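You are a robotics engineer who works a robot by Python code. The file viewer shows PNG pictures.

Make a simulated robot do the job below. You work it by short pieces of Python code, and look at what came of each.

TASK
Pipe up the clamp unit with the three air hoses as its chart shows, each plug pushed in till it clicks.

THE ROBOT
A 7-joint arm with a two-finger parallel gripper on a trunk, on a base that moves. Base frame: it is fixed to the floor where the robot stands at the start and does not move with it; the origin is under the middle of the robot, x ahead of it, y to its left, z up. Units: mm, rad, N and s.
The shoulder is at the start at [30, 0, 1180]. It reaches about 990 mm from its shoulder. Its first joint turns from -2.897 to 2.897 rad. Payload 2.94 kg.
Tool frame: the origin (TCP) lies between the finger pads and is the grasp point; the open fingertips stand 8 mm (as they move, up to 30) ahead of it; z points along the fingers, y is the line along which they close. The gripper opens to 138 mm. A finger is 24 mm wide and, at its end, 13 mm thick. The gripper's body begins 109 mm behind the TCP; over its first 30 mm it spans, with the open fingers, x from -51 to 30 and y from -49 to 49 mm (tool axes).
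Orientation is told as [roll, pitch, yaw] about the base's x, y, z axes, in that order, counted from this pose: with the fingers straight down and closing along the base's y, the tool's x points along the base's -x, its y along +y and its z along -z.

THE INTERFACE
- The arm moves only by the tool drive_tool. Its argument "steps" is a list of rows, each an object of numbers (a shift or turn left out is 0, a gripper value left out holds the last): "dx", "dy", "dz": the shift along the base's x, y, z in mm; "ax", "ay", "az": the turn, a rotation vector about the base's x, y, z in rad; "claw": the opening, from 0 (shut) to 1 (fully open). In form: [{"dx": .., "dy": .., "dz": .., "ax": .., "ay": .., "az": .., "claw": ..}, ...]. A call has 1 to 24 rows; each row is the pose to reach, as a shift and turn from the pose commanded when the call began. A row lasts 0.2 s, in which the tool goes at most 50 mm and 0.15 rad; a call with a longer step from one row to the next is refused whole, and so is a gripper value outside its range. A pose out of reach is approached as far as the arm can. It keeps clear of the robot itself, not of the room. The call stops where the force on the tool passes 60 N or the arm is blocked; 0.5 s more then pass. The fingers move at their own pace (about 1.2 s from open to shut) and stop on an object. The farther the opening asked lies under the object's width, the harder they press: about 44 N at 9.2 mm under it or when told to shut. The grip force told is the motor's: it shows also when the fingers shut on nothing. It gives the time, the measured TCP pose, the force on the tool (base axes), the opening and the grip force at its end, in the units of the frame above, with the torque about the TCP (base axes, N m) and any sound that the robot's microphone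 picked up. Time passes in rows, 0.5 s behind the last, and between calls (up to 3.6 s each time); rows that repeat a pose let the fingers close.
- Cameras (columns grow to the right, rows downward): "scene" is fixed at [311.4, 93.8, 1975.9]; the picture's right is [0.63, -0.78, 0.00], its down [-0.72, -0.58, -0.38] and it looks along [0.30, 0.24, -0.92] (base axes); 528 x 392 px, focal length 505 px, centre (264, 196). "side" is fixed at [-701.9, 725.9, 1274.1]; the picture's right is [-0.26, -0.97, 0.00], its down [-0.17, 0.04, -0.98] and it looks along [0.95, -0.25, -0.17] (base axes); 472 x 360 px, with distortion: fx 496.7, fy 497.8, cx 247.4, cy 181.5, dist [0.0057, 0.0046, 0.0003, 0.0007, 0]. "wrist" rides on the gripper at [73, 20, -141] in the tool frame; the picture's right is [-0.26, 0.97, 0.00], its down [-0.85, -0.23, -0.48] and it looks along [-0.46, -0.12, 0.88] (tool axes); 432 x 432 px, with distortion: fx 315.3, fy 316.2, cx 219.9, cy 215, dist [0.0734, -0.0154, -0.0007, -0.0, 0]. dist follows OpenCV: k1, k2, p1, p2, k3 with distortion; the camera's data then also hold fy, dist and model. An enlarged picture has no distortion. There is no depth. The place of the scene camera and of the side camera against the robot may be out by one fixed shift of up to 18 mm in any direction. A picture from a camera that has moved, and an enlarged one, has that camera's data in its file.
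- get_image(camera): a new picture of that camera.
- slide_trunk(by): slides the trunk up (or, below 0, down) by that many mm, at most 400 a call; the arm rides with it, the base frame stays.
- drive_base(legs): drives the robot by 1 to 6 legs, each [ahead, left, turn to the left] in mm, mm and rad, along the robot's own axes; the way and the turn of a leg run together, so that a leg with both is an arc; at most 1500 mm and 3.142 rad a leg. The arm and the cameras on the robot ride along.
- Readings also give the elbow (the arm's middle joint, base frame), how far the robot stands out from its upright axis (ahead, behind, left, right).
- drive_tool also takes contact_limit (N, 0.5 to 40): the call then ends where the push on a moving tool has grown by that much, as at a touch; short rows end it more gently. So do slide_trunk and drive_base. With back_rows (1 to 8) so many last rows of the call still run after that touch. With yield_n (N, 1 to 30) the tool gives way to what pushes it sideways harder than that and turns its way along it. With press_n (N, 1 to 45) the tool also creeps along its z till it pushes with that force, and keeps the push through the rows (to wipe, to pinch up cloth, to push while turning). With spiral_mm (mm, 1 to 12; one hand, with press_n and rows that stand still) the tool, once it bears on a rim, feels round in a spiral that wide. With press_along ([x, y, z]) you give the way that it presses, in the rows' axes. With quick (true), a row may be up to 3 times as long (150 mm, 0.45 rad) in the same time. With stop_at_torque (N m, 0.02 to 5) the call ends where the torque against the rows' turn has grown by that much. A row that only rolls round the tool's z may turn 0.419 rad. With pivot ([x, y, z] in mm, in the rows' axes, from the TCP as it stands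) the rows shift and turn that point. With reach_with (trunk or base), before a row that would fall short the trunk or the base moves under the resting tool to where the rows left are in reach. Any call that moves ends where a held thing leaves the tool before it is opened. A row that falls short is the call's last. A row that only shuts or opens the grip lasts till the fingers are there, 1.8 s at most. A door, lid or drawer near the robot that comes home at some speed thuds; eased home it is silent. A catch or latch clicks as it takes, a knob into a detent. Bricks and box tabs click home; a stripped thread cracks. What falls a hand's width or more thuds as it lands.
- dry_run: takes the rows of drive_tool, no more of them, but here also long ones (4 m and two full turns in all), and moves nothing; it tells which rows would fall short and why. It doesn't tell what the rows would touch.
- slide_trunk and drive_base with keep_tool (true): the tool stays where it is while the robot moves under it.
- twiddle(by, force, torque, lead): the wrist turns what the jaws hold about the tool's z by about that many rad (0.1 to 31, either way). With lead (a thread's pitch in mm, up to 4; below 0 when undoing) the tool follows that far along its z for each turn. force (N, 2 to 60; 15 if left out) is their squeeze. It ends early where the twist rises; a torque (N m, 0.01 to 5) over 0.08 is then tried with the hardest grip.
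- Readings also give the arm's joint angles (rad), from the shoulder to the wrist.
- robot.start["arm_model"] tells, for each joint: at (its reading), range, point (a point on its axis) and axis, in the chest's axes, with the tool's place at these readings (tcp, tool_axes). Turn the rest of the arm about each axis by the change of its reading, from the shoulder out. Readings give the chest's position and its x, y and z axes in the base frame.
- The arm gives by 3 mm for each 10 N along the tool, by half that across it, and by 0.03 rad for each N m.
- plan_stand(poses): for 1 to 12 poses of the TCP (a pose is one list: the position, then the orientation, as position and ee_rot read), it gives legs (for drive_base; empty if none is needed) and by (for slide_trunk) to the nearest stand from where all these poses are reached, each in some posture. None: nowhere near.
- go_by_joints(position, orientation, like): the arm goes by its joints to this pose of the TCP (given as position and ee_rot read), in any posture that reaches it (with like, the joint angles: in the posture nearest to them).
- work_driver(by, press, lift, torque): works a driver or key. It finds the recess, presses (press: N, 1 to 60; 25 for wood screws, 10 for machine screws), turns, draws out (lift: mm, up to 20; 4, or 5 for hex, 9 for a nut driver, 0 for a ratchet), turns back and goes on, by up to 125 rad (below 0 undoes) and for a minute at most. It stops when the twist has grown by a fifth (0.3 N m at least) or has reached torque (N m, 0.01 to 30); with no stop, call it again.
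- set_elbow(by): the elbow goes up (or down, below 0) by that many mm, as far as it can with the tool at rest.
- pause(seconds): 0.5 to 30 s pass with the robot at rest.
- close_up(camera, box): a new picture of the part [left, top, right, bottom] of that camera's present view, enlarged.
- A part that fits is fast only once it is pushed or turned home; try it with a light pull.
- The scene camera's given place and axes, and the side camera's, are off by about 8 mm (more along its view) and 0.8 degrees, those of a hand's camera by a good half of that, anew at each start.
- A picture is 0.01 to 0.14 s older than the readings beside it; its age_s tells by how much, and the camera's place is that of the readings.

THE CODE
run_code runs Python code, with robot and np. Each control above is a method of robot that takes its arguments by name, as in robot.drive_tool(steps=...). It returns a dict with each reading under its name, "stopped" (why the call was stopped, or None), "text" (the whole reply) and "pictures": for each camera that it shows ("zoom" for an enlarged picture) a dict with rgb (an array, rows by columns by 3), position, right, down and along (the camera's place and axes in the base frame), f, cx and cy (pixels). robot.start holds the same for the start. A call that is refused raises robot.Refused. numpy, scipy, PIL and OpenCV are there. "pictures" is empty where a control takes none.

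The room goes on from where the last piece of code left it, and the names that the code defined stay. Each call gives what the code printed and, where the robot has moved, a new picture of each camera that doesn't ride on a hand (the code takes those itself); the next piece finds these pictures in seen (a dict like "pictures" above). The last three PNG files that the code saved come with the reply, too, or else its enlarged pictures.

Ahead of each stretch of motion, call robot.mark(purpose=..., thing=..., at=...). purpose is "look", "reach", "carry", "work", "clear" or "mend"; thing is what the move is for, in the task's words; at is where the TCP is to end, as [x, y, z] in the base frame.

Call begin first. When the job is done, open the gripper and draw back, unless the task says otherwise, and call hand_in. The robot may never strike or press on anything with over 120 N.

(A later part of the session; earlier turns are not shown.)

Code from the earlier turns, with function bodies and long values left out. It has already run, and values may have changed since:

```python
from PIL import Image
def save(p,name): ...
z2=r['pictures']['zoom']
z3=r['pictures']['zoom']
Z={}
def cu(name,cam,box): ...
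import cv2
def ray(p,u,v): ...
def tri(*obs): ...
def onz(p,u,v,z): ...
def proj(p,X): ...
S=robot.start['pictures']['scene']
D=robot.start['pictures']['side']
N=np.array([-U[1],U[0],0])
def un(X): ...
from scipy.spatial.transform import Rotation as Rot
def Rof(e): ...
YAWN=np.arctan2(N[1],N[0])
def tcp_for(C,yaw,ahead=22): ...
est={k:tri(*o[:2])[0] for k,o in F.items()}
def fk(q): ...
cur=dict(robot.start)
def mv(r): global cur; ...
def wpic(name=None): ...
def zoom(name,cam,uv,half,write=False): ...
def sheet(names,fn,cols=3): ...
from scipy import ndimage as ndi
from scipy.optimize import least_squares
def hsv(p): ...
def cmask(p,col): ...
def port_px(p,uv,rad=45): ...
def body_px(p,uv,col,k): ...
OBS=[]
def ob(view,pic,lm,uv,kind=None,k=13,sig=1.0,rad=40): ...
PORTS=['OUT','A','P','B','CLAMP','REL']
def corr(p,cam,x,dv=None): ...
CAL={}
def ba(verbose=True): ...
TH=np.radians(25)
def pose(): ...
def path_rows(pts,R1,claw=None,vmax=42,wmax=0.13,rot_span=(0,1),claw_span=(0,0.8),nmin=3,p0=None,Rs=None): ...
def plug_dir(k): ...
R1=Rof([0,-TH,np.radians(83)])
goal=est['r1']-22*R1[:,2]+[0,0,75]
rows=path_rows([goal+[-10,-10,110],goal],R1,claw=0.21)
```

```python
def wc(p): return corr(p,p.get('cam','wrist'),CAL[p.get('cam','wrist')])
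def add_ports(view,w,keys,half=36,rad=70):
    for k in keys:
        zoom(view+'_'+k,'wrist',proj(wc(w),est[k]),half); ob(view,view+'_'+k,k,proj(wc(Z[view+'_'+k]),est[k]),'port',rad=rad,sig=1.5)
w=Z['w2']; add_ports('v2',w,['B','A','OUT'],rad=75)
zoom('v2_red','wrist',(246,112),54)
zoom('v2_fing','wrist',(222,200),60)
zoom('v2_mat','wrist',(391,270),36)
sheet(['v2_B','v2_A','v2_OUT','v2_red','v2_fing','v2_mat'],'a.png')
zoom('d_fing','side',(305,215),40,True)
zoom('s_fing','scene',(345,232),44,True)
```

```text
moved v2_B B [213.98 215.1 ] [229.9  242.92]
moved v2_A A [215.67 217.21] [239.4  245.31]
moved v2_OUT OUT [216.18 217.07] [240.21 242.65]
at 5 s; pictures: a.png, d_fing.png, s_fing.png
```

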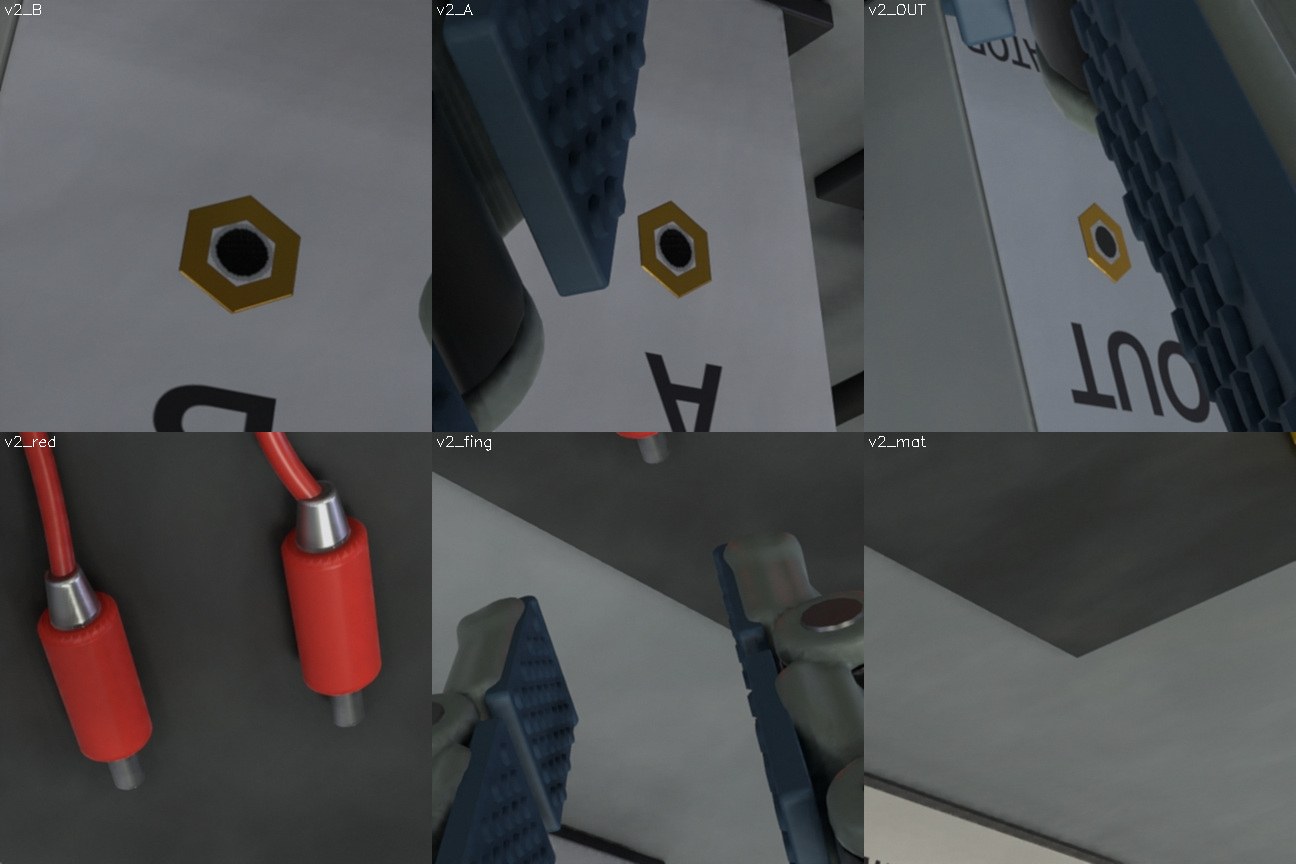

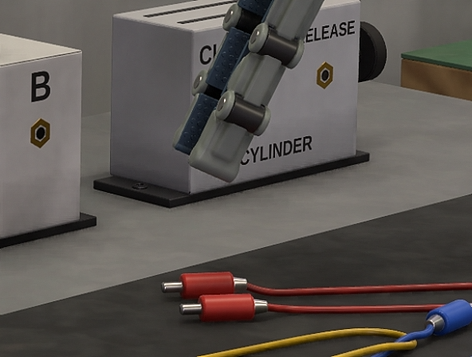

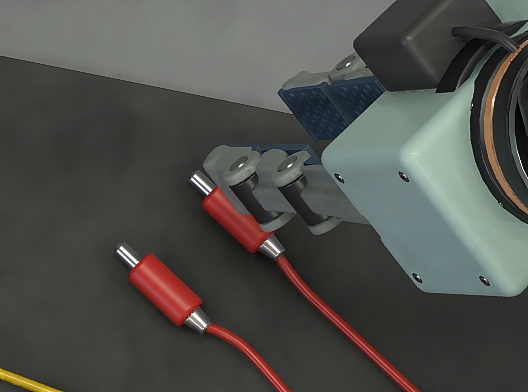

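```python
_pp=port_px
def port_px(p,uv,rad=45):
    for _ in range(3): uv=_pp(p,uv,rad)
    return uv
for o in OBS:
    if o['view']=='v2': o['uv']=port_px(Z[o['pic']],o['uv'],80); print(o['lm'],o['uv'])
ob('v2','v2_red','r1',(95,243),sig=4); ob('v2','v2_red','r2',(331,174),sig=4)
est['mat3']=np.array([612,562,817.5])
ob('v2','v2_mat','mat3',(213,225),sig=1.5); ob('side','d_yel','mat3',(34,269),sig=2)
zoom('s_mat3','scene',(187,186),44,True)
ba()
def totool(p,X): return Rof(p['rot']).T@(np.array(X)-p['tcp'])
def toolray(p,uv,cal=True):
    o,d=ray(wc(p) if cal else p,*uv); R=Rof(p['rot']); return R.T@(o-p['tcp']),R.T@d
for cal in (False,True):
  for uv,ax,val in [((100,166),0,12),((146,287),0,-12),((283,118),0,12)]:
    o,d=toolray(Z['v2_fing'],uv,cal); print(cal,uv,o+d*(val-o[ax])/d[ax])
X,e=tri((wc(Z['v2_fing']),146,287),(wc(Z['d_fing']),174,146),(wc(Z['s_fing']),278,91)); print(totool(Z['v2_fing'],X),e)
```

```text
B [239.63 253.9 ]
A [241.64 249.13]
OUT [240.21 242.65]
scene [ 5.24 -4.07 28.17] [ 0.72  0.42 -0.69] +- [6.16 9.66 5.65] [0.46 0.32 0.25]
side [-14.58  16.11  14.27] [ 0.38 -0.17 -0.27] +- [6.89 6.52 7.24] [0.22 0.28 0.21]
wrist [ 0.36 -2.63 -3.5 ] [ 0.27 -0.03  0.46] +- [1.8  2.61 2.87] [0.13 0.17 0.23]
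A [826.58 346.11 888.22] [-54.84  30.7  888.22] +- [2.13 2.14 3.43]
B [880.91 240.19 888.63] [ 64.2   30.88 888.63] +- [2.21 2.33 3.45]
CLAMP [956.34  94.47 888.61] [228.28  31.73 888.61] +- [2.44 2.84 3.52]
OUT [753.92 487.19 887.99] [-213.54   30.2   887.99] +- [2.22 2.21 3.42]
P [853.92 293.18 888.24] [  4.72  30.96 888.24] +- [2.16 2.22 3.47]
REL [997.42  14.95 888.62] [317.78  32.13 888.62] +- [2.67 3.19 3.54]
b1 [652.56  87.23 833.13] [  96.49 -242.07  833.13] +- [1.47 1.85 3.5 ]
b2 [619.06  62.69 833.07] [ 103.1  -283.06  833.07] +- [1.45 1.81 3.5 ]
mat1 [935.35 -79.14 824.37] [373.31 -65.96 824.37] +- [2.84 3.25 3.68]
mat2 [ 652.68 -225.34  824.33] [ 374.88 -384.19  824.33] +- [2.31 2.81 3.68]
mat3 [606.42 556.56 824.82] [-342.43  -69.58  824.82] +- [2.03 2.51 3.5 ]
r1 [739.87 189.88 833.06] [  44.81 -117.6   833.06] +- [1.67 1.95 3.5 ]
r2 [697.86 194.6  832.92] [  21.49 -152.86  832.92] +- [1.53 1.81 3.5 ]
y1 [561.53 464.46 833.33] [-280.85 -151.45  833.33] +- [1.87 2.03 3.5 ]
y2 [520.99 452.43 833.28] [-288.58 -193.03  833.28] +- [1.8  1.99 3.5 ]
v0 [ 0.21 -0.03 -0.06] [-0.02 -0.03  0.04]
v1 [-0.28 -0.04  0.27] [ 0.01  0.01 -0.02]
v2 [ 0.04  0.05 -0.16] [-0.03  0.02 -0.02]
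cost 13.970899763502281 49
False (100, 166) [ 12.   -12.69  12.07]
False (146, 287) [-12.   -13.01  17.14]
False (283, 118) [12.   14.99 12.8 ]
True (100, 166) [ 12.   -13.53  22.56]
True (146, 287) [-12.   -13.32  24.6 ]
True (283, 118) [12.   16.3  22.64]
[-12.04 -13.67  24.39] [0.4, 0.5, 0.5]
at 5 s; pictures: s_mat3.png
```

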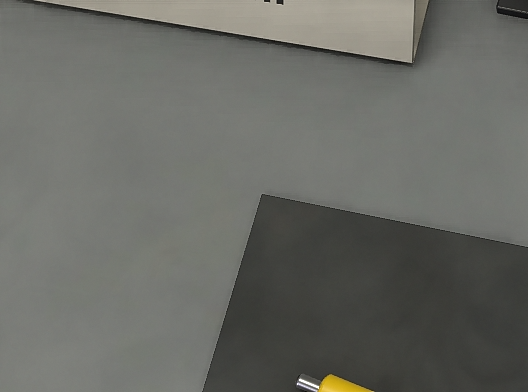

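```python
FOBS=[] # (view,pic,sx,sy,uv,sig,group)
FOBS+=[('v2','v2_fing',12,-1,(100,166),2.5),('v2','v2_fing',-12,-1,(146,287),2.5),('v2','v2_fing',12,1,(283,118),2.5),('v2','d_fing',-12,-1,(174,146),1.5),('v2','s_fing',-12,-1,(278,91),1.5)]
ob('scene','s_mat3','mat3',(262,194),sig=1.2)
def ba(verbose=True):
    lms=sorted({o['lm'] for o in OBS}); views=sorted({o['view'] for o in OBS}-{'scene','side'})
    def unpack(x):
        c={'scene':x[:6],'side':x[6:12],'wrist':x[12:18],'fing':x[-3:]}
        L={k:x[18+3*i:21+3*i] for i,k in enumerate(lms)}; o=18+3*len(lms)
        V={k:x[o+6*i:o+6*i+6] for i,k in enumerate(views)}; return c,L,V
    def res(x,split=False):
        c,L,V=unpack(x); out=[]
        for o in OBS:
            p=Z[o['pic']]; q=corr(p,p['cam'],c[p['cam']],V.get(o['view'])); out.append((proj(q,L[o['lm']])-o['uv'])/o['sig'])
        if split: return out
        for v,pic,sx,sy,uv,sg in FOBS:
            p=Z[pic]; X=p['tcp']+Rof(p['rot'])@np.array([np.sign(sx)*c['fing'][0],sy*c['fing'][1],c['fing'][2]])
            if p['cam']!='wrist': X=X+V[v][:3]
            out.append((proj(corr(p,p['cam'],c[p['cam']]),X)-uv)/sg)
        out.append((c['fing']-[11.7,14.3,26])/[0.5,1,4])
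        for k in('scene','side'): out+= [c[k][:3]/14,c[k][3:]/0.012]
        out+=[c['wrist'][:3]/3.5,c['wrist'][3:]/0.007]
        for v in V.values(): out+=[v[:3]/0.5,v[3:]/0.0012]
        zs=np.array([L[k][2] for k in lms if k in('r1','r2','b1','b2','y1','y2')]); out.append((zs-zs.mean())/0.4)
        zs=np.array([L[k][2] for k in PORTS]); out.append((zs-zs.mean())/1.0)
        out.append(np.array([L['mat1'][2]-L['mat2'][2]])/0.4)
        return np.concatenate(out)
    x0=np.concatenate([CAL.get(k,np.zeros(6)) for k in('scene','side','wrist')]+[est[k] for k in lms]+[np.zeros(6)]*len(views)+[[12,14,24]])
    s=least_squares(res,x0,x_scale='jac',loss='soft_l1',f_scale=2); c,L,V=unpack(s.x); CAL.update(c); est.update(L); CAL['V']=V
    sd=np.sqrt(np.diag(np.linalg.inv(s.jac.T@s.jac))); cs,Ls,_=unpack(sd)
    if verbose:
        for k in c: print(k,c[k][:3],np.degrees(c[k][3:]),'+-',cs[k][:3],np.degrees(cs[k][3:]))
        for k in L: print(k,L[k],un(L[k]),'+-',Ls[k])
        for k in V: print(k,V[k][:3],np.degrees(V[k][3:]))
    for o,e in zip(OBS,res(s.x,True)):
        if np.linalg.norm(e)>2: print('res',o['pic'],o['lm'],e)
    print('cost',s.cost,len(OBS))
ba()
def projN(p,X):
    X=np.atleast_2d(X)-p['position']; z=X@p['along']; return np.stack([p['cx']+p['f']*(X@p['right'])/z,p['cy']+p['f']*(X@p['down'])/z],1)
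def axis_of(yaw,pit=0): return np.array([np.cos(yaw)*np.cos(pit),np.sin(yaw)*np.cos(pit),np.sin(pit)])
def rings(C,a,prof,n=48):
    e1=np.cross([0,0,1.],a);e1/=np.linalg.norm(e1);e2=np.cross(a,e1);t=np.linspace(0,2*np.pi,n,endpoint=False)
    return np.concatenate([C+s*a+r*(np.cos(t)[:,None]*e1+np.sin(t)[:,None]*e2) for s,r in prof])
def bodyprof(r,L,f=1.8): return [(-L/2,r-f),(-L/2+.3*f,r-.3*f),(-L/2+f,r),(L/2-f,r),(L/2-.3*f,r-.3*f),(L/2,r-f)]
DIRS=np.stack([np.cos(np.linspace(0,2*np.pi,36,endpoint=False)),np.sin(np.linspace(0,2*np.pi,36,endpoint=False))],1)
def body_pts(p,uv,col,k):
    m0=ndi.binary_closing(cmask(p,col),iterations=2); m0=ndi.binary_fill_holes(m0)
    m=cv2.morphologyEx(m0.astype(np.uint8),cv2.MORPH_OPEN,cv2.getStructuringElement(cv2.MORPH_ELLIPSE,(k,k)))
    l,n=ndi.label(m); cs=np.array(ndi.center_of_mass(m,l,range(1,n+1)))[:,::-1]; i=np.argmin(np.linalg.norm(cs-uv,axis=1))
    return np.argwhere(ndi.binary_dilation(l==i+1,iterations=max(2,k//5))&m0)[:,::-1].astype(float)
PL=dict(r=7.5,L=28.)
def fit_plug(pics,col,C0,yaw0,size=False,z=None,pitch=False):
    data=[]
    for n_ in pics:
        q=wc(Z[n_]); sc=q['f']/((C0-q['position'])@q['along']); k=int(sc*6.5)|1
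        pts=body_pts(Z[n_],projN(q,C0)[0],col,k); data.append((q,(pts@DIRS.T).max(0),sc))
    def res(x):
        r,L=(x[5],x[6]) if size else (PL['r'],PL['L'])
        M=rings(x[:3],axis_of(x[3],x[4]),bodyprof(r,L)); out=[((projN(q,M)@DIRS.T).max(0)-h)/sc*(1 if q['cam']=='wrist' else .4) for q,h,sc in data]
        out.append([(x[2]-z)*5 if z is not None else 0, x[4]*(1 if pitch else 100),(x[5]-7.5)*.01,(x[6]-28)*.01]); return np.concatenate(out)
    s=least_squares(res,[*C0,yaw0,0,7.5,28],loss='soft_l1',f_scale=.4); x=s.x
    print('plug',x[:3],'yaw %.1f pitch %.1f'%tuple(np.degrees(x[3:5])),x[5:] if size else '','rms %.2f'%np.sqrt(np.mean(s.fun**2))); return x
for k in ['r1','r2']: x=fit_plug(['v2_red','v1_red','s_plugs','d_fing'],'r',est[k],np.radians(83),size=True)
for k in ['b1','b2']: x=fit_plug(['v1_blue','s_cross'],'b',est[k],np.radians(-53),size=True,z=est[k][2])
```

```text
scene [ 6.35 -5.41 25.09] [ 0.68  0.39 -0.65] +- [5.4  8.44 3.42] [0.41 0.28 0.18]
side [-14.98  15.79  11.3 ] [ 0.39 -0.16 -0.23] +- [5.59 5.95 5.83] [0.2  0.21 0.18]
wrist [-0.97 -2.45 -4.06] [ 0.25 -0.02  0.5 ] +- [0.47 1.3  1.97] [0.12 0.12 0.16]
fing [11.64 14.94 24.  ] [] +- [0.24 0.27 2.47] []
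A [827.89 345.88 888.15] [-54.05  31.76 888.15] +- [0.95 1.54 2.35]
B [882.26 239.64 888.55] [ 65.3   31.84 888.55] +- [1.06 1.4  2.37]
CLAMP [957.77  93.51 888.5 ] [229.78  32.57 888.5 ] +- [1.41 1.35 2.47]
OUT [755.1  487.39 887.96] [-213.18   31.34  887.96] +- [1.13 1.88 2.35]
P [855.22 292.8  888.18] [  5.66  31.94 888.18] +- [1.03 1.47 2.41]
REL [998.9   13.77 888.49] [319.5   32.91 888.49] +- [1.69 1.4  2.51]
b1 [653.21  86.41 832.89] [  97.51 -241.86  832.89] +- [0.73 0.86 2.53]
b2 [619.62  61.82 832.82] [ 104.12 -282.96  832.82] +- [0.71 0.81 2.53]
mat1 [936.74 -80.48 823.91] [375.15 -65.33 823.91] +- [1.91 1.3  2.79]
mat2 [ 653.2  -226.83  823.85] [ 376.43 -384.41  823.85] +- [1.34 1.13 2.8 ]
mat3 [607.42 556.3  824.94] [-341.75  -68.81  824.94] +- [1.32 2.12 2.49]
r1 [740.85 189.3  832.82] [  45.78 -117.    832.82] +- [0.78 1.15 2.52]
r2 [698.74 194.05 832.68] [  22.38 -152.33  832.68] +- [0.71 1.09 2.52]
y1 [562.1  464.77 833.12] [-280.86 -150.81  833.12] +- [1.3  1.79 2.52]
y2 [521.44 452.73 833.07] [-288.64 -192.5   833.07] +- [1.33 1.76 2.52]
v0 [ 0.29 -0.   -0.07] [-0.01 -0.03  0.04]
v1 [-0.3 -0.   0.4] [ 0.02  0.   -0.02]
v2 [-0.02 -0.01 -0.27] [-0.04  0.03 -0.01]
cost 16.019594198965613 50
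plug [740.69 188.93 833.54] yaw 83.8 pitch -0.0 [ 7.12 27.15] rms 1.72
plug [698.78 193.51 834.32] yaw 84.2 pitch -0.0 [ 7.07 26.95] rms 1.58
plug [653.33  86.12 832.88] yaw -53.6 pitch -0.0 [ 6.98 28.23] rms 0.13
plug [619.81  61.48 832.81] yaw -53.6 pitch -0.0 [ 7.04 28.13] rms 0.16
at 5 s; pictures: none, as the robot has not moved
```

```python
PL.update(r=7.0,L=28.)
x=fit_plug(['v2_red','v1_red'],'r',est['r1'],np.radians(83),z=832.8)
def grasp_pose(C,yaw):
    R=Rof([0,-TH,yaw]); a=axis_of(yaw)
    tipc=np.array(C)+0.8*a+[0,0,-0.9]
    return tipc-24*R[:,2],R
G,RG=grasp_pose(x[:3],x[3]); print(G); plugC,plugYaw=x[:3].copy(),x[3]
robot.mark(purpose='reach',thing='red air hose, first plug',at=[float(v) for v in G])
mv(robot.drive_tool(steps=path_rows([G],RG,vmax=20,nmin=5)))
w=wpic('w3'); zoom('v3','wrist',(222,205),60,True); zoom('d3','side',(301,232),30,True)
print(pose()[0]-G, totool(w,plugC))
```

```text
plug [741.02 189.46 832.86] yaw 83.8 pitch -0.1  rms 1.14
[740.01 180.17 853.71]
t 6.0 pos [739.9, 180.7, 852.7] rot [-0.002, -0.435, 1.464] F [0.4, 0.7, 2.0] T [0.06, 0.01, 0.04] w 28.5 g 0.1 stopped None
   joint angles: [0.112, 0.941, -0.094, 1.587, 0.887, 0.628, -1.899]
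   joints allow a turn about the tool's z of: [5.061, -2.443]
[-0.11  0.53 -1.01] [ 0.35 -0.14 21.72]
at 6 s; pictures: scene, side, w3.png, v3.png, d3.png
```

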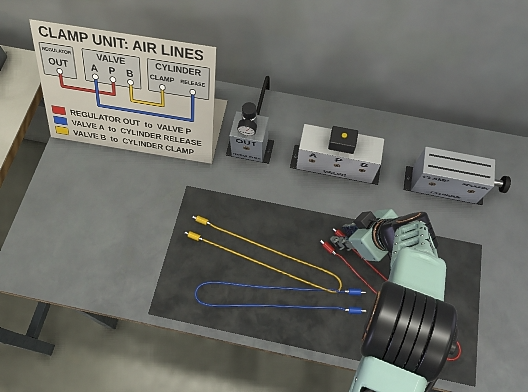

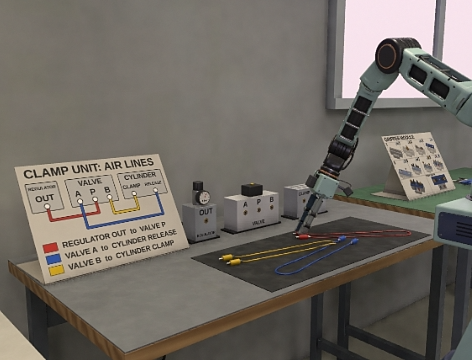

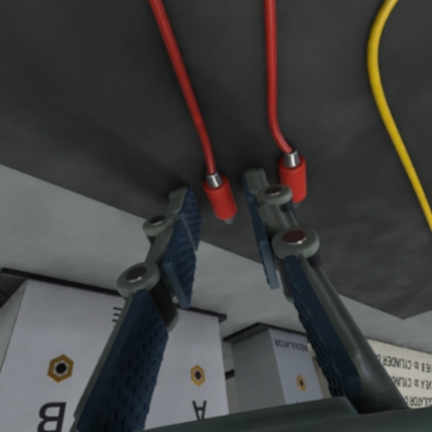

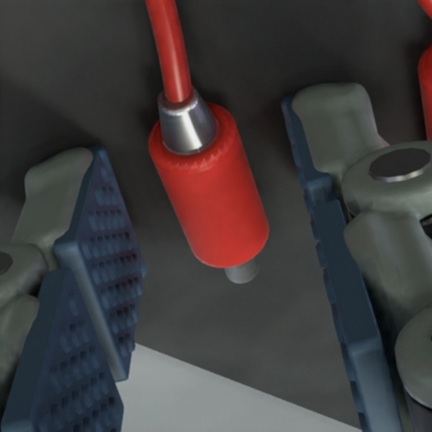

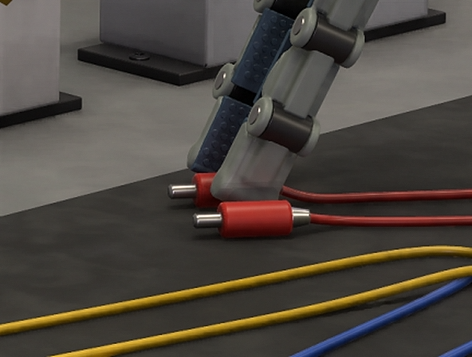

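```python
add_ports('v3',w,['B','A','OUT'],rad=85)
x=fit_plug(['v3'],'r',plugC,plugYaw,z=832.8); print(totool(w,x[:3]))
robot.mark(purpose='reach',thing='red air hose, first plug',at=[float(v) for v in pose()[0]])
mv(robot.drive_tool(steps=[dict(claw=0.0)]))
w=wpic('w4'); zoom('v4','wrist',(222,205),45,True); zoom('d4','side',(301,232),30,True)
sheet(['v3_B','v3_A','v3_OUT'],'a.png')
```

```text
moved v3_B B [214.24 217.09] [187.62 207.29]
moved v3_A A [216.44 218.54] [194.94 211.78]
moved v3_OUT OUT [215.93 217.99] [198.15 211.93]
plug [743.58 189.59 832.78] yaw 81.9 pitch -9.9  rms 2.83
[ 0.02 -2.67 21.96]
t 7.0 pos [740.5, 180.1, 852.8] rot [-0.001, -0.433, 1.47] F [-0.9, 0.7, -0.2] T [0.03, -0.01, -0.01] w 13.5 g 43.7 stopped None
   mean force: [-0.55, -0.08, 1.23]
   joint angles: [0.113, 0.942, -0.093, 1.583, 0.883, 0.634, -1.904]
   joints allow a turn about the tool's z of: [5.061, -2.443]
at 7 s; pictures: scene, side, v4.png, d4.png, a.png
```

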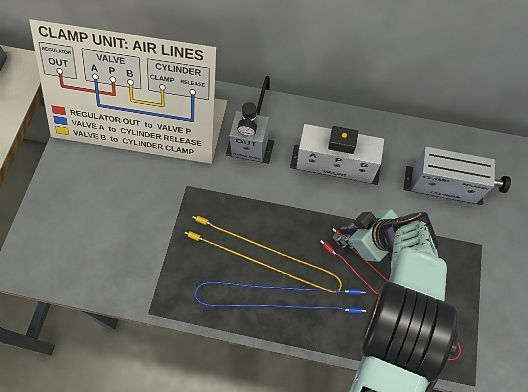

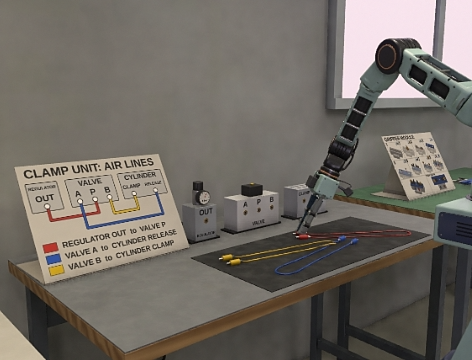

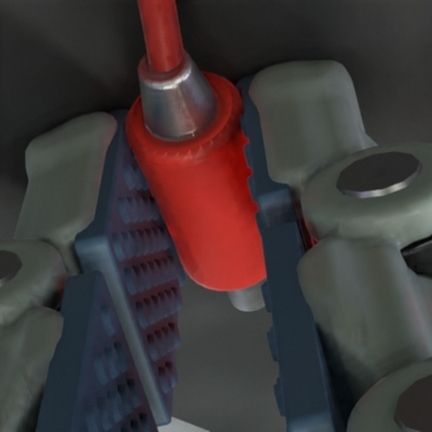

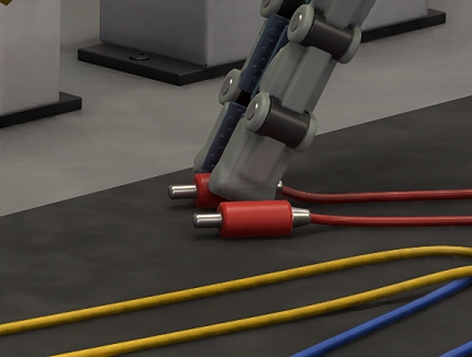

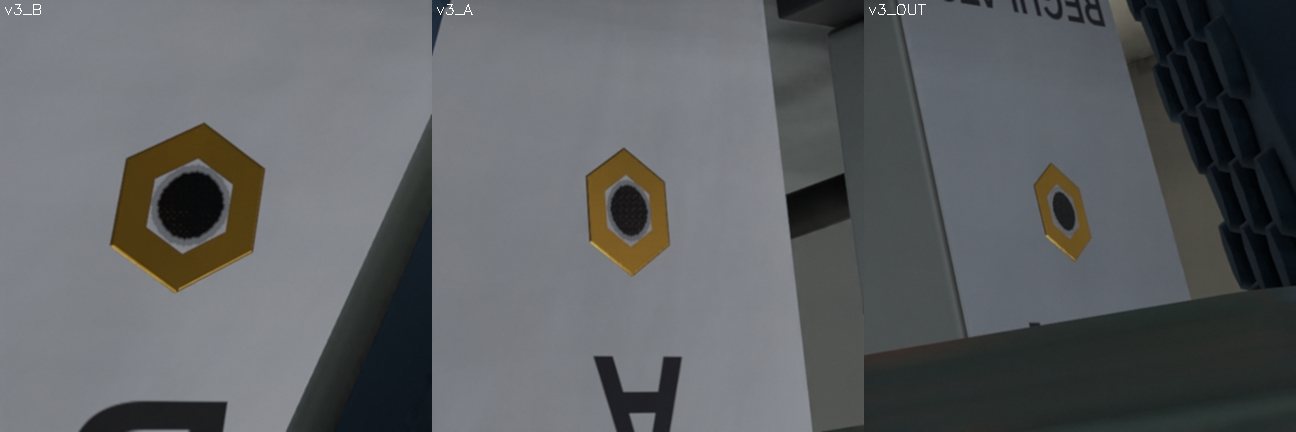

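```python
for n_ in ['v0_cyl','v1_cyl','v2_B','v3_B','v4']:
    p=Z[n_]; R=Rof(p['rot']); A=np.array([p['right'],p['down'],p['along']]).T
    print(n_,R.T@(p['position']-p['tcp']), np.degrees(Rot.from_matrix(R.T@A).as_rotvec()), p['f'],p['cx'],p['cy'])
ba()
def overlay(name,C,a,fn=None,extra=None):
    p=Z[name]; q=wc(p); im=np.asarray(p['rgb']).astype(np.uint8).copy()
    for prof,colr in [(bodyprof(7,28),(0,255,0)),([(14,2.7),(23.5,2.7),(24,2.2)],(0,255,255)),([(-14,4.5),(-22,3)],(255,255,0))]:
        h=cv2.convexHull((projN(q,rings(C,a,prof))*16).astype(np.int32)); cv2.polylines(im,[h],True,colr,1,cv2.LINE_AA,4)
    for X in extra or []: cv2.drawMarker(im,tuple(int(round(v)) for v in projN(q,X)[0]),(255,0,255),cv2.MARKER_CROSS,14,1)
    Z['o_'+name]=dict(rgb=im); return 'o_'+name
sheet([overlay(n_,plugC,axis_of(plugYaw)) for n_ in ['v2_red','v3','v4','d3','d4','s_fing']],'a.png')
```

```text
v0_cyl [  73.08   19.17 -142.8 ] [-19.87 -26.06 102.84] 1749.1 -529.9 -565.5
v1_cyl [  73.46   18.09 -140.46] [-19.86 -26.18 102.68] 1901.0 323.2 -397.0
v2_B [  72.04   19.6  -142.45] [-20.04 -25.91 102.65] 1917.9 1044.0 -104.1
v3_B [  73.12   16.83 -142.74] [-19.89 -25.94 102.83] 1952.5 1146.2 -713.7
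v4 [  74.11   18.39 -141.91] [-20.11 -26.09 102.73] 1516.1 205.9 263.6
scene [ 5.05 -3.31 24.71] [ 0.81  0.48 -0.61] +- [5.4  8.46 3.35] [0.41 0.28 0.18]
side [-16.92  15.48   8.74] [ 0.33 -0.12 -0.28] +- [5.68 5.92 5.37] [0.2  0.21 0.18]
wrist [-0.77 -2.98 -3.47] [ 0.22 -0.08  0.54] +- [0.46 1.25 1.93] [0.12 0.12 0.16]
fing [11.65 14.98 24.94] [] +- [0.24 0.26 2.38] []
A [829.54 346.13 886.51] [-53.52  33.34 886.51] +- [0.93 1.43 2.14]
B [883.96 239.62 886.84] [ 66.09  33.34 886.84] +- [1.01 1.32 2.16]
CLAMP [959.49  93.03 886.87] [230.99  33.89 886.87] +- [1.32 1.33 2.27]
OUT [756.75 488.07 886.24] [-213.03   33.12  886.24] +- [1.14 1.72 2.12]
P [856.83 292.91 886.53] [  6.29  33.43 886.53] +- [1.01 1.37 2.21]
REL [1000.67   13.04  886.88] [320.96  34.16 886.88] +- [1.58 1.39 2.32]
b1 [653.99  86.2  831.33] [  98.05 -241.25  831.33] +- [0.72 0.85 2.36]
b2 [620.31  61.62 831.26] [ 104.62 -282.44  831.26] +- [0.71 0.8  2.36]
mat1 [938.02 -81.39 822.42] [376.53 -64.61 822.42] +- [1.88 1.28 2.64]
mat2 [ 653.6  -227.62  822.38] [ 377.32 -384.42  822.38] +- [1.34 1.07 2.66]
mat3 [608.9  557.24 823.03] [-341.91  -67.05  823.03] +- [1.3  1.98 2.25]
r1 [741.92 189.2  831.26] [  46.35 -116.09  831.26] +- [0.78 1.11 2.34]
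r2 [699.72 194.   831.12] [  22.88 -151.48  831.12] +- [0.71 1.05 2.35]
y1 [563.2  465.43 831.54] [-280.95 -149.53  831.54] +- [1.27 1.69 2.34]
y2 [522.43 453.38 831.5 ] [-288.77 -191.32  831.5 ] +- [1.28 1.68 2.34]
v0 [ 0.25 -0.   -0.04] [-0.   -0.04  0.03]
v1 [-0.14 -0.07  0.41] [ 0.02 -0.02 -0.04]
v2 [ 0.69 -0.47 -0.61] [-0.1   0.02 -0.07]
v3 [-0.98  0.55  0.23] [0.03 0.   0.11]
cost 22.400066790305186 53
at 7 s; pictures: a.png
```

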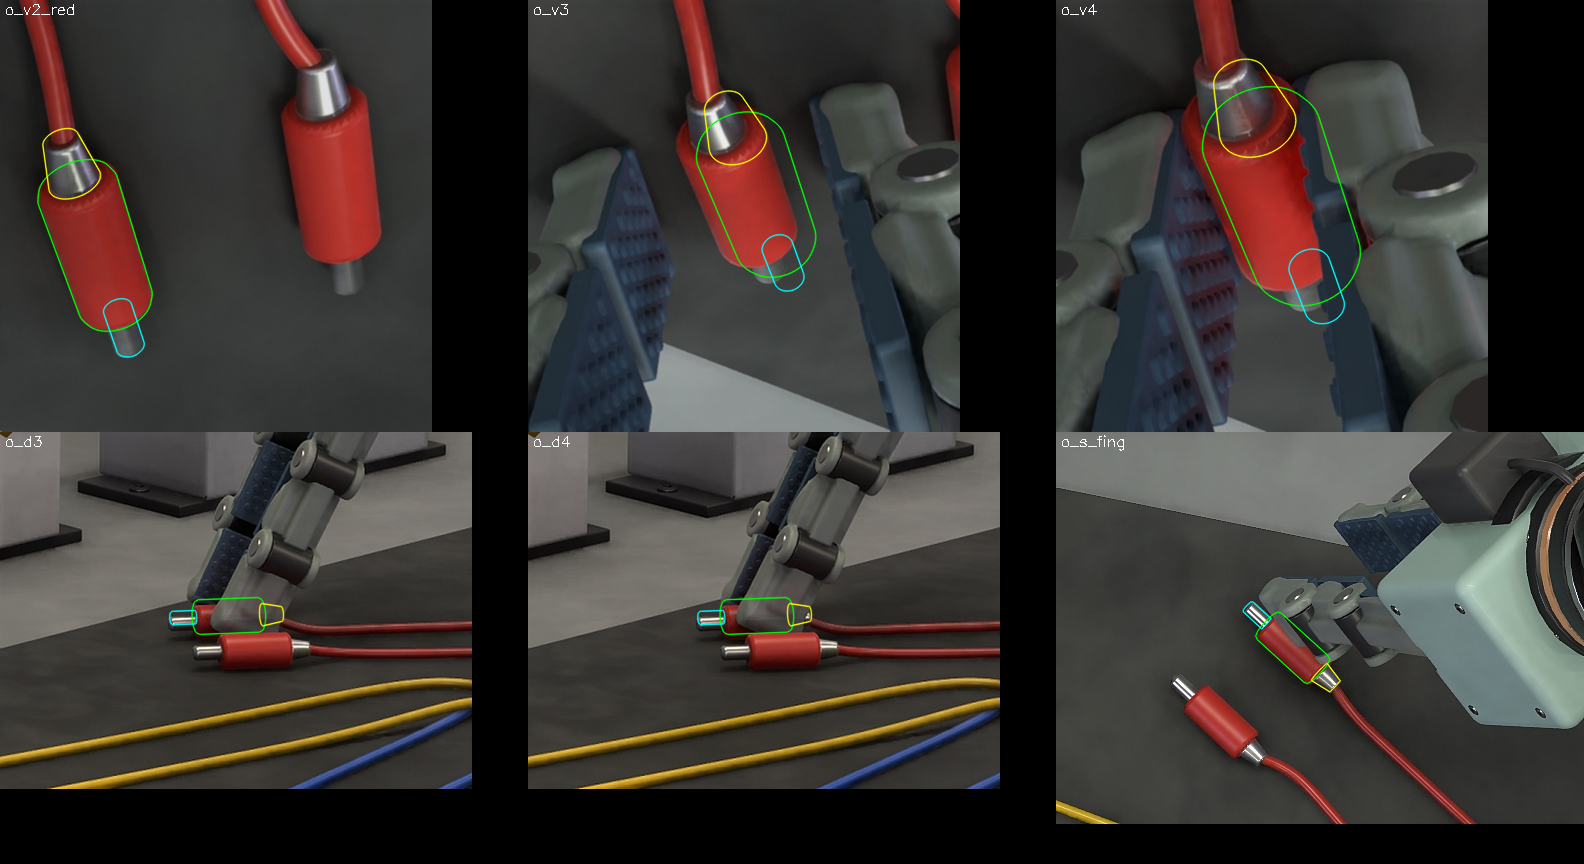

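```python
def orth(A): u_,_,vt=np.linalg.svd(A); return u_@vt
def camA(p): return orth(np.array([p['right'],p['down'],p['along']],float).T)
def mount():
    seen_={}
    for p in Z.values():
        if p.get('cam','')=='wrist' and 'tcp' in p:
            R=Rof(p['rot']); seen_[tuple(p['tcp'])]=(R.T@(p['position']-p['tcp']),R.T@camA(p))
    return np.mean([v[0] for v in seen_.values()],0),orth(np.mean([v[1] for v in seen_.values()],0))
MT,MR=mount(); print(MT)
def viewpose(p):
    """mean of the TCP reading and of the camera's reading"""
    R1=Rof(p['rot']);R2=camA(p)@MR.T;R=orth(R1+R2); t2=p['position']-R@MT
    return (p['tcp']+t2)/2,R
def wcam(p,x,t,R):
    q=dict(p);A=R@MR; q['position']=t+R@MT+A@x[:3]; A=A@Rot.from_rotvec(x[3:]).as_matrix(); q['right'],q['down'],q['along']=A.T; q['t']=t;q['R']=R; return q
def adj(tR,dv): return (tR[0]+dv[:3],Rot.from_rotvec(dv[3:]).as_matrix()@tR[1]) if dv is not None else tR
VK={}
def wc(p):
    cam=p.get('cam','wrist')
    if cam!='wrist': return corr(p,cam,CAL[cam])
    return wcam(p,CAL['wrist'],*adj(viewpose(p),CAL['V'].get(VK.get(tuple(p['tcp'])))))
def totool(p,X): q=wc(p); return q['R'].T@(np.array(X)-q['t'])
PLUGS=('r1','r2','b1','b2','y1','y2')
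def ba(verbose=True):
    lms=sorted({o['lm'] for o in OBS}); views=sorted({o['view'] for o in OBS}-{'scene','side'})
    VP={}
    for o in OBS:
        if o['view'] in views and o['view'] not in VP: VP[o['view']]=viewpose(Z[o['pic']]); VK[tuple(Z[o['pic']]['tcp'])]=o['view']
    def unpack(x):
        c={'scene':x[:6],'side':x[6:12],'wrist':x[12:18],'fing':x[-3:]}
        L={k:x[18+3*i:21+3*i] for i,k in enumerate(lms)}; o=18+3*len(lms)
        V={k:x[o+6*i:o+6*i+6] for i,k in enumerate(views)}; return c,L,V
    def res(x,split=False):
        c,L,V=unpack(x); out=[]; T={v:adj(VP[v],V[v]) for v in views}; cache={}
        def cam(pic,v):
            p=Z[pic]; key=v if p['cam']=='wrist' else p['cam']
            if key not in cache: cache[key]=wcam(p,c['wrist'],*T[v]) if p['cam']=='wrist' else corr(p,p['cam'],c[p['cam']])
            q=dict(cache[key]); q.update(f=p['f'],cx=p['cx'],cy=p['cy']); return q
        for o in OBS: out.append((projN(cam(o['pic'],o['view']),L[o['lm']])[0]-o['uv'])/o['sig'])
        if split: return out
        for v,pic,sx,sy,uv,sg in FOBS:
            X=T[v][0]+T[v][1]@np.array([np.sign(sx)*c['fing'][0],sy*c['fing'][1],c['fing'][2]])
            out.append((projN(cam(pic,v),X)[0]-uv)/sg)
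        out.append((c['fing']-[11.7,14.3,26])/[0.5,1,4])
        for k in('scene','side'): out+= [c[k][:3]/14,c[k][3:]/0.012]
        out+=[c['wrist'][:3]/3.5,c['wrist'][3:]/0.007]
        for v in V.values(): out+=[v[:3]/0.6,v[3:]/0.0015]
        zs=np.array([L[k][2] for k in lms if k in PLUGS]); out.append((zs-zs.mean())/0.4)
        zs=np.array([L[k][2] for k in PORTS]); out.append((zs-zs.mean())/0.5)
        out.append(np.array([L['mat1'][2]-L['mat2'][2],L['mat1'][2]-L['mat3'][2]])/0.4)
        return np.concatenate(out)
    x0=np.concatenate([CAL.get(k,np.zeros(6)) for k in('scene','side','wrist')]+[est[k] for k in lms]+[CAL['V'].get(v,np.zeros(6)) for v in views]+[CAL['fing']])
    s=least_squares(res,x0,x_scale='jac',loss='soft_l1',f_scale=2,max_nfev=25); c,L,V=unpack(s.x); CAL.update(c); est.update(L); CAL['V']=V
    sd=np.sqrt(np.diag(np.linalg.inv(s.jac.T@s.jac))); cs,Ls,_=unpack(sd)
    if verbose:
        for k in c: print(k,c[k][:3],np.degrees(c[k][3:]),'+-',cs[k][:3],np.degrees(cs[k][3:]))
        for k in L: print(k,L[k],un(L[k]),'+-',Ls[k])
        for k in V: print(k,V[k][:3],np.degrees(V[k][3:]))
    for o,e in zip(OBS,res(s.x,True)):
        if np.linalg.norm(e)>2.5: print('res',o['pic'],o['lm'],e)
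    print('cost %.1f'%s.cost,len(OBS))
def body_pts(p,uv,col,k):
    m0=ndi.binary_closing(cmask(p,col),iterations=2); m0=ndi.binary_fill_holes(m0)
    m=cv2.morphologyEx(m0.astype(np.uint8),cv2.MORPH_OPEN,cv2.getStructuringElement(cv2.MORPH_ELLIPSE,(k,k)))
    l,n=ndi.label(m); cs=np.array(ndi.center_of_mass(m,l,range(1,n+1)))[:,::-1]; i=np.argmin(np.linalg.norm(cs-uv,axis=1))
    return np.argwhere(ndi.binary_propagation(l==i+1,mask=m0&ndi.binary_dilation(l==i+1,iterations=k)))[:,::-1].astype(float)
def fit_plug(pics,col,C0,yaw0,z=None,pitch=False):
    data=[]
    for n_ in pics:
        q=wc(Z[n_]); sc=q['f']/((C0-q['position'])@q['along']); k=int(sc*6.5)|1
        pts=body_pts(Z[n_],projN(q,C0)[0],col,k)
        back=projN(q,C0-axis_of(yaw0))[0]-projN(q,C0)[0]; back/=np.linalg.norm(back)
        data.append((q,(pts@DIRS.T).max(0),sc,(DIRS@back<0.12)*1.0))
    def res(x):
        M=rings(x[:3],axis_of(x[3],x[4]),bodyprof(7,28)); out=[((projN(q,M)@DIRS.T).max(0)-h)/sc*wt*(1 if q['cam']=='wrist' else .4) for q,h,sc,wt in data]
        out.append([(x[2]-z)*5 if z is not None else 0, x[4]*(1 if pitch else 300)]); return np.concatenate(out)
    s=least_squares(res,[*C0,yaw0,0],loss='soft_l1',f_scale=.3); x=s.x
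    print('plug',x[:3],'yaw %.1f pitch %.1f'%tuple(np.degrees(x[3:5])),'rms %.2f'%np.sqrt(np.mean(s.fun**2))); return x
ba()
x=fit_plug(['v3'],'r',est['r1'],plugYaw); x=fit_plug(['v2_red'],'r',est['r1'],plugYaw)
x=fit_plug(['v3'],'r',est['r1'],plugYaw,z=est['r1'][2]); print(totool(Z['v3'],x[:3]))
sheet([overlay(n_,x[:3],axis_of(x[3])) for n_ in ['v2_red','v3','v4','d3','d4','s_fing']],'a.png')
```

```text
[  73.16   18.42 -142.07]
scene [ 5.41 -2.15 28.16] [ 0.85  0.37 -0.68] +- [5.32 8.38 3.33] [0.4  0.28 0.18]
side [-16.03  16.51   9.97] [ 0.3  -0.21 -0.3 ] +- [5.58 5.85 5.44] [0.2  0.21 0.16]
wrist [ 0.87 -3.24 -1.06] [ 0.27 -0.02  0.46] +- [0.45 1.22 1.86] [0.12 0.12 0.16]
fing [11.69 14.99 27.28] [] +- [0.24 0.26 2.3 ] []
A [828.23 348.12 885.08] [-55.88  33.08 885.08] +- [0.84 1.41 2.09]
B [882.74 241.87 885.39] [ 63.53  33.28 885.39] +- [0.93 1.3  2.1 ]
CLAMP [958.33  95.68 885.25] [228.11  34.06 885.25] +- [1.22 1.3  2.15]
OUT [755.41 489.67 884.82] [-215.07   32.65  884.82] +- [1.04 1.72 2.09]
P [855.57 295.01 885.11] [  3.85  33.26 885.11] +- [0.92 1.35 2.13]
REL [999.49  15.94 885.25] [317.84  34.42 885.25] +- [1.46 1.37 2.15]
b1 [653.47  88.29 830.08] [  95.95 -240.77  830.08] +- [0.7  0.82 2.3 ]
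b2 [619.9   63.68 830.02] [ 102.59 -281.86  830.02] +- [0.69 0.77 2.3 ]
mat1 [936.41 -78.27 821.64] [373.03 -64.62 821.64] +- [1.65 1.26 2.23]
mat2 [ 653.41 -224.66  821.63] [ 374.59 -383.24  821.63] +- [1.29 1.06 2.27]
mat3 [607.75 558.62 821.65] [-343.66  -67.46  821.65] +- [1.23 1.98 2.21]
r1 [740.99 191.33 830.  ] [  44.03 -115.94  830.  ] +- [0.74 1.08 2.28]
r2 [698.87 196.07 829.87] [  20.65 -151.3   829.87] +- [0.67 1.03 2.29]
y1 [562.2  466.76 830.29] [-282.59 -149.81  830.29] +- [1.21 1.67 2.29]
y2 [521.53 454.65 830.25] [-290.32 -191.54  830.25] +- [1.23 1.66 2.29]
v0 [0.03 0.1  0.06] [ 0.01 -0.02  0.02]
v1 [-0.06 -0.41  0.12] [-0.02 -0.01 -0.03]
v2 [ 0.33 -0.05 -0.54] [-0.06  0.04 -0.02]
v3 [-0.35  0.33  0.41] [ 0.04 -0.01  0.02]
cost 16.3 53
plug [740.96 190.22 830.27] yaw 83.7 pitch 0.0 rms 0.05
plug [740.13 187.47 834.5 ] yaw 83.5 pitch 0.0 rms 0.06
plug [741.04 190.58 830.  ] yaw 83.7 pitch 0.0 rms 0.05
[ 0.93  0.35 25.32]
at 7 s; pictures: a.png
```

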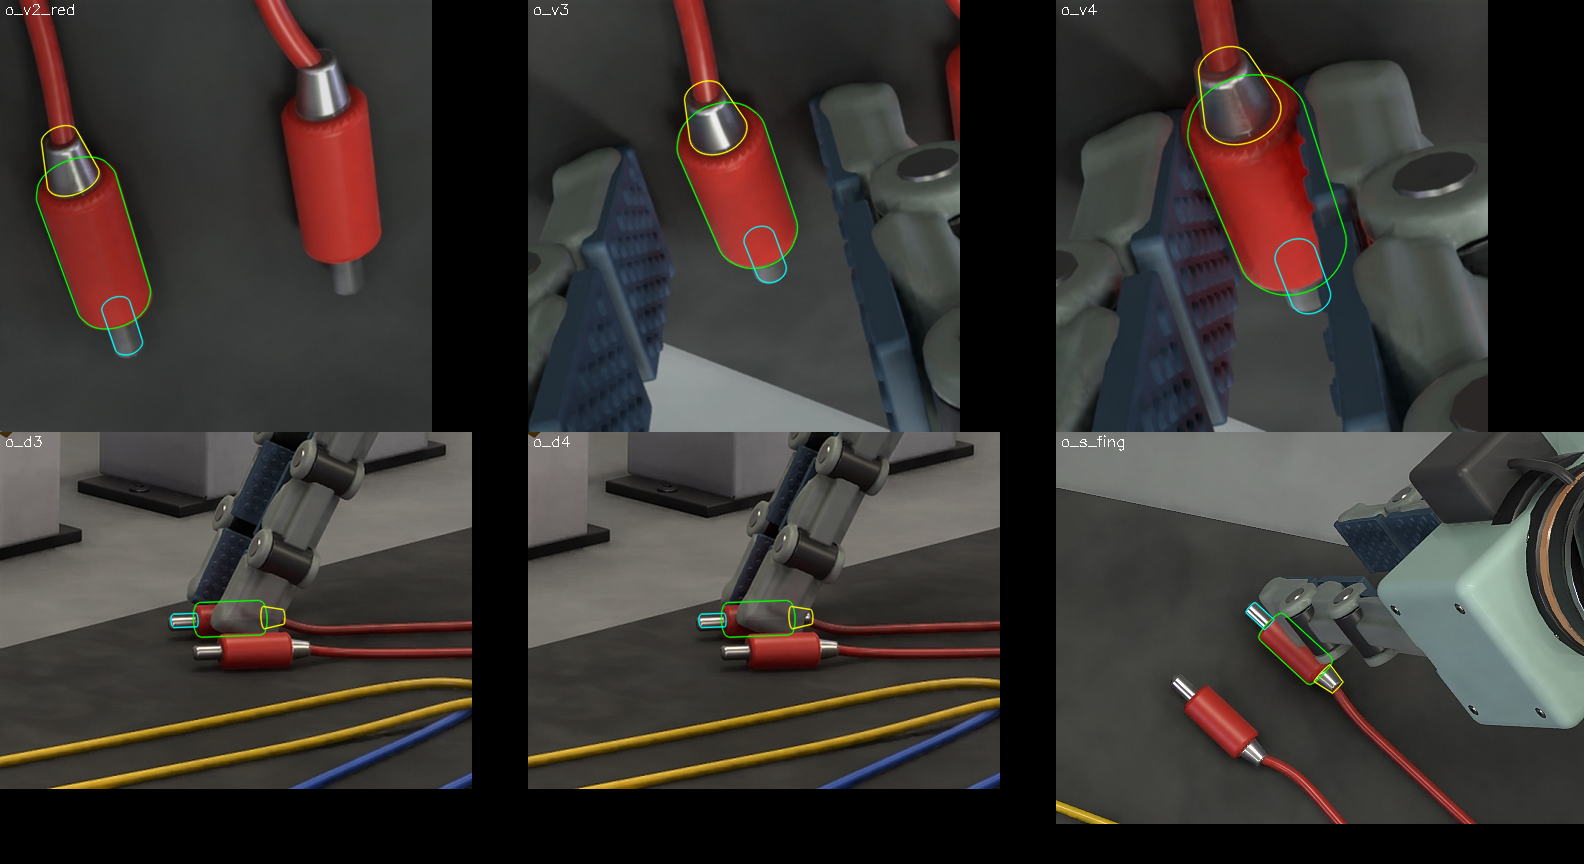

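```python
YAWN=np.radians(27.25); N=axis_of(YAWN); U=np.array([N[1],-N[0],0]); RN=Rof([0,-TH,YAWN])
CT=np.array([1.1,0,25.3]); AT=RN.T@N     # plug centre and axis in the tool frame
def here():
    p=wpic(); p['cam']='wrist'; return viewpose(p)
def ins_pose(port,gap,CT_=None):
    return est[port]-(24+gap)*N-RN@(CT if CT_ is None else CT_)
t0,Rs=here(); goal=ins_pose('P',12); print(t0,goal)
rows=path_rows([t0+[0,0,55],goal-45*N+[0,0,3],goal],RN,vmax=35,rot_span=(0.08,0.85),p0=t0,Rs=Rs); print(len(rows))
robot.mark(purpose='carry',thing='red air hose plug to valve port P',at=[float(v) for v in goal])
mv(robot.drive_tool(steps=rows))
w=wpic('w5'); w['cam']='wrist'
def look_port(tag,port,w):
    q=wc(w); C=q['t']+q['R']@CT; a=q['R']@AT
    zoom(tag,'wrist',proj(q,C+18*a),50); zoom(tag+'d','side',proj(wc(dict(D,cam='side')),C+20*a),36); zoom(tag+'s','scene',proj(wc(dict(S,cam='scene')),C+20*a),44)
    e=est[port]-(C+24*a); print('port - tip (u,n,z):',np.array([e@U,e@N,e[2]]),'axis',np.degrees([a@U,a[2]]))
    sheet([tag,tag+'d',tag+'s']+[overlay(n_,C,a,extra=[est[port]]) for n_ in (tag,tag+'d',tag+'s')],'a.png')
look_port('v5','P',w)
```

```text
[740.45 179.77 852.6 ] [814.95 274.09 908.5 ]
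14
t 10.2 pos [814.4, 275.7, 910.2] rot [0.003, -0.443, 0.467] F [-1.1, 0.1, -0.3] T [-0.03, 0.0, -0.02] w 13.5 g 43.3 stopped None
   joint angles: [-0.464, 1.028, -0.623, 1.395, 0.958, 0.532, -0.557]
   joints allow a turn about the tool's z of: [3.665, -3.84]
port - tip (u,n,z): [ 1.88 12.14 -1.61] axis [0.42 0.36]
at 10 s; pictures: scene, side, w5.png, a.png
```

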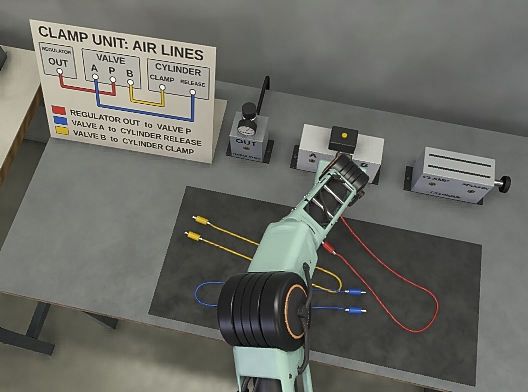

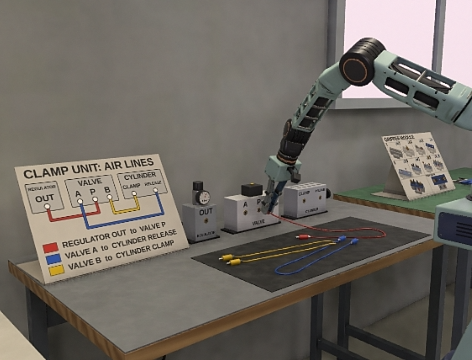

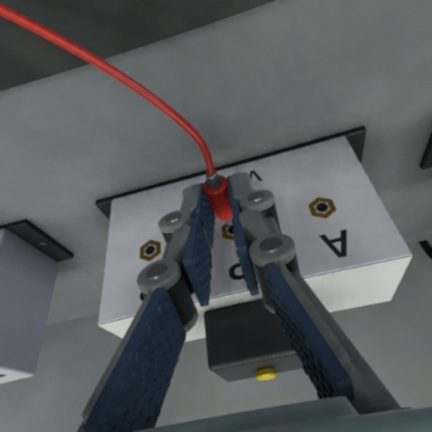

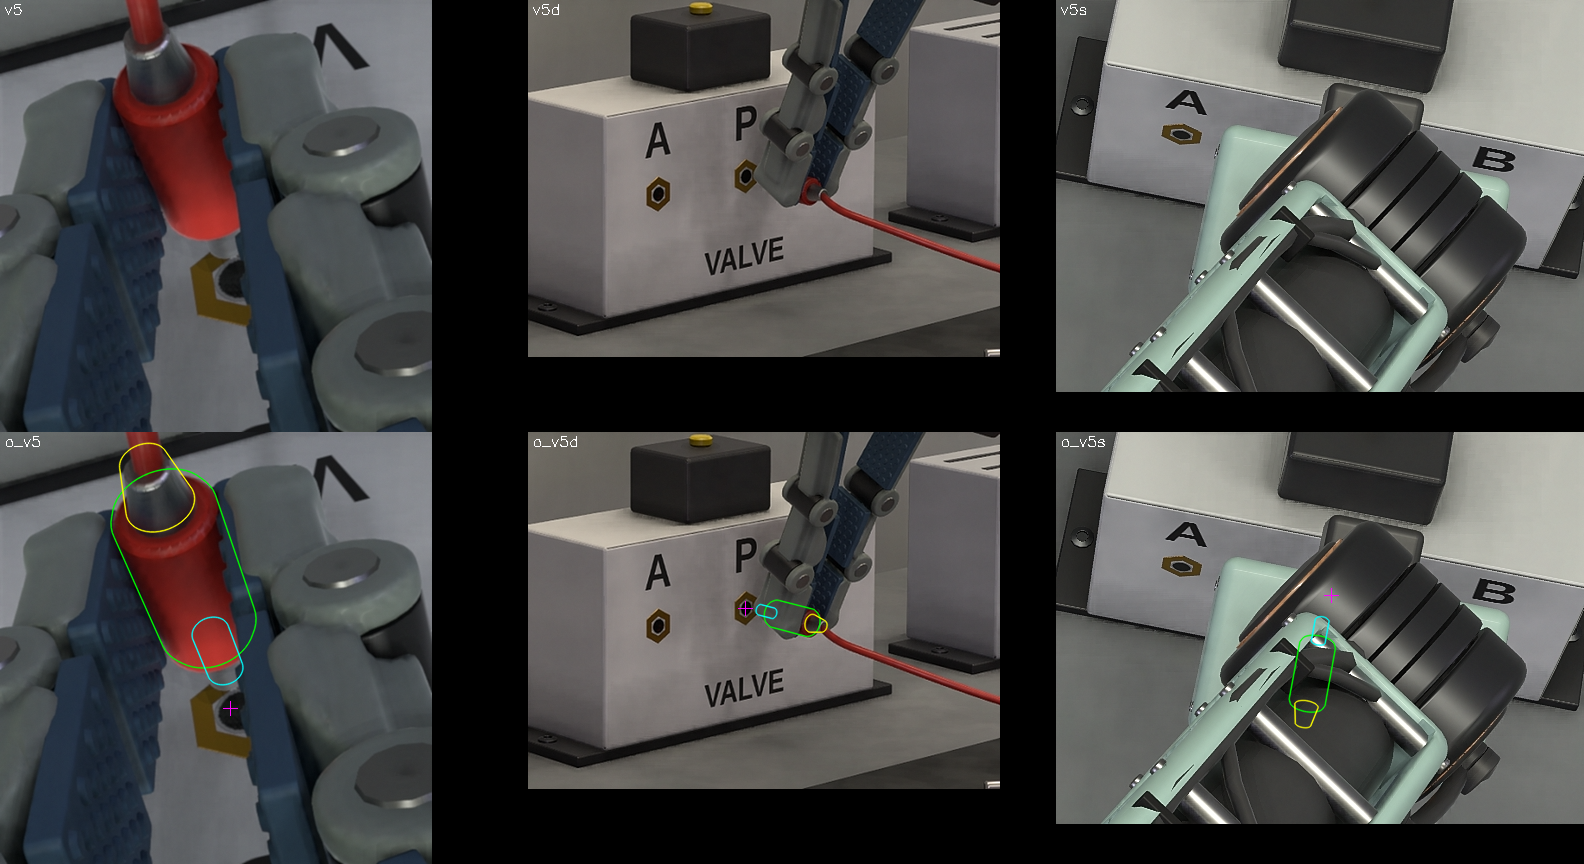

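```python
add_ports('v5',w,['A','B'],rad=110)
zoom('v5b','wrist',(222,205),45)
ba(False); print({k:est[k] for k in PORTS},est['r1'],CAL['fing'],CAL['V']['v5'],CAL['wrist'])
a=np.asarray(Z['v4']['rgb']).astype(np.uint8);b=np.asarray(Z['v5b']['rgb']).astype(np.uint8)
big=lambda i: cv2.resize(i,None,fx=1.6,fy=1.6,interpolation=cv2.INTER_CUBIC)
e=cv2.Canny(cv2.GaussianBlur(big(a),(5,5),0),25,60); c=big(b).copy(); c[e>0]=(0,255,0)
Image.fromarray(np.hstack([big(a),c])).save('b.png')
sheet(['v5_A','v5_B'],'a.png')
```

```text
moved v5_A A [217.84 215.86] [234.75 221.16]
moved v5_B B [214.65 215.87] [230.44 220.21]
cost 17.9 55
{'OUT': array([755.  , 491.36, 884.17]), 'A': array([828.37, 349.63, 884.35]), 'P': array([855.91, 296.44, 884.35]), 'B': array([883.38, 243.27, 884.56]), 'CLAMP': array([959.33,  96.91, 884.49]), 'REL': array([1000.75,   17.1 ,  884.5 ])} [741.32 192.25 828.99] [11.76 15.03 28.4 ] [-0.09 -0.55 -0.37 -0.    0.   -0.  ] [ 0.62 -4.03 -0.51  0.    0.    0.01]
at 10 s; pictures: b.png, a.png
```

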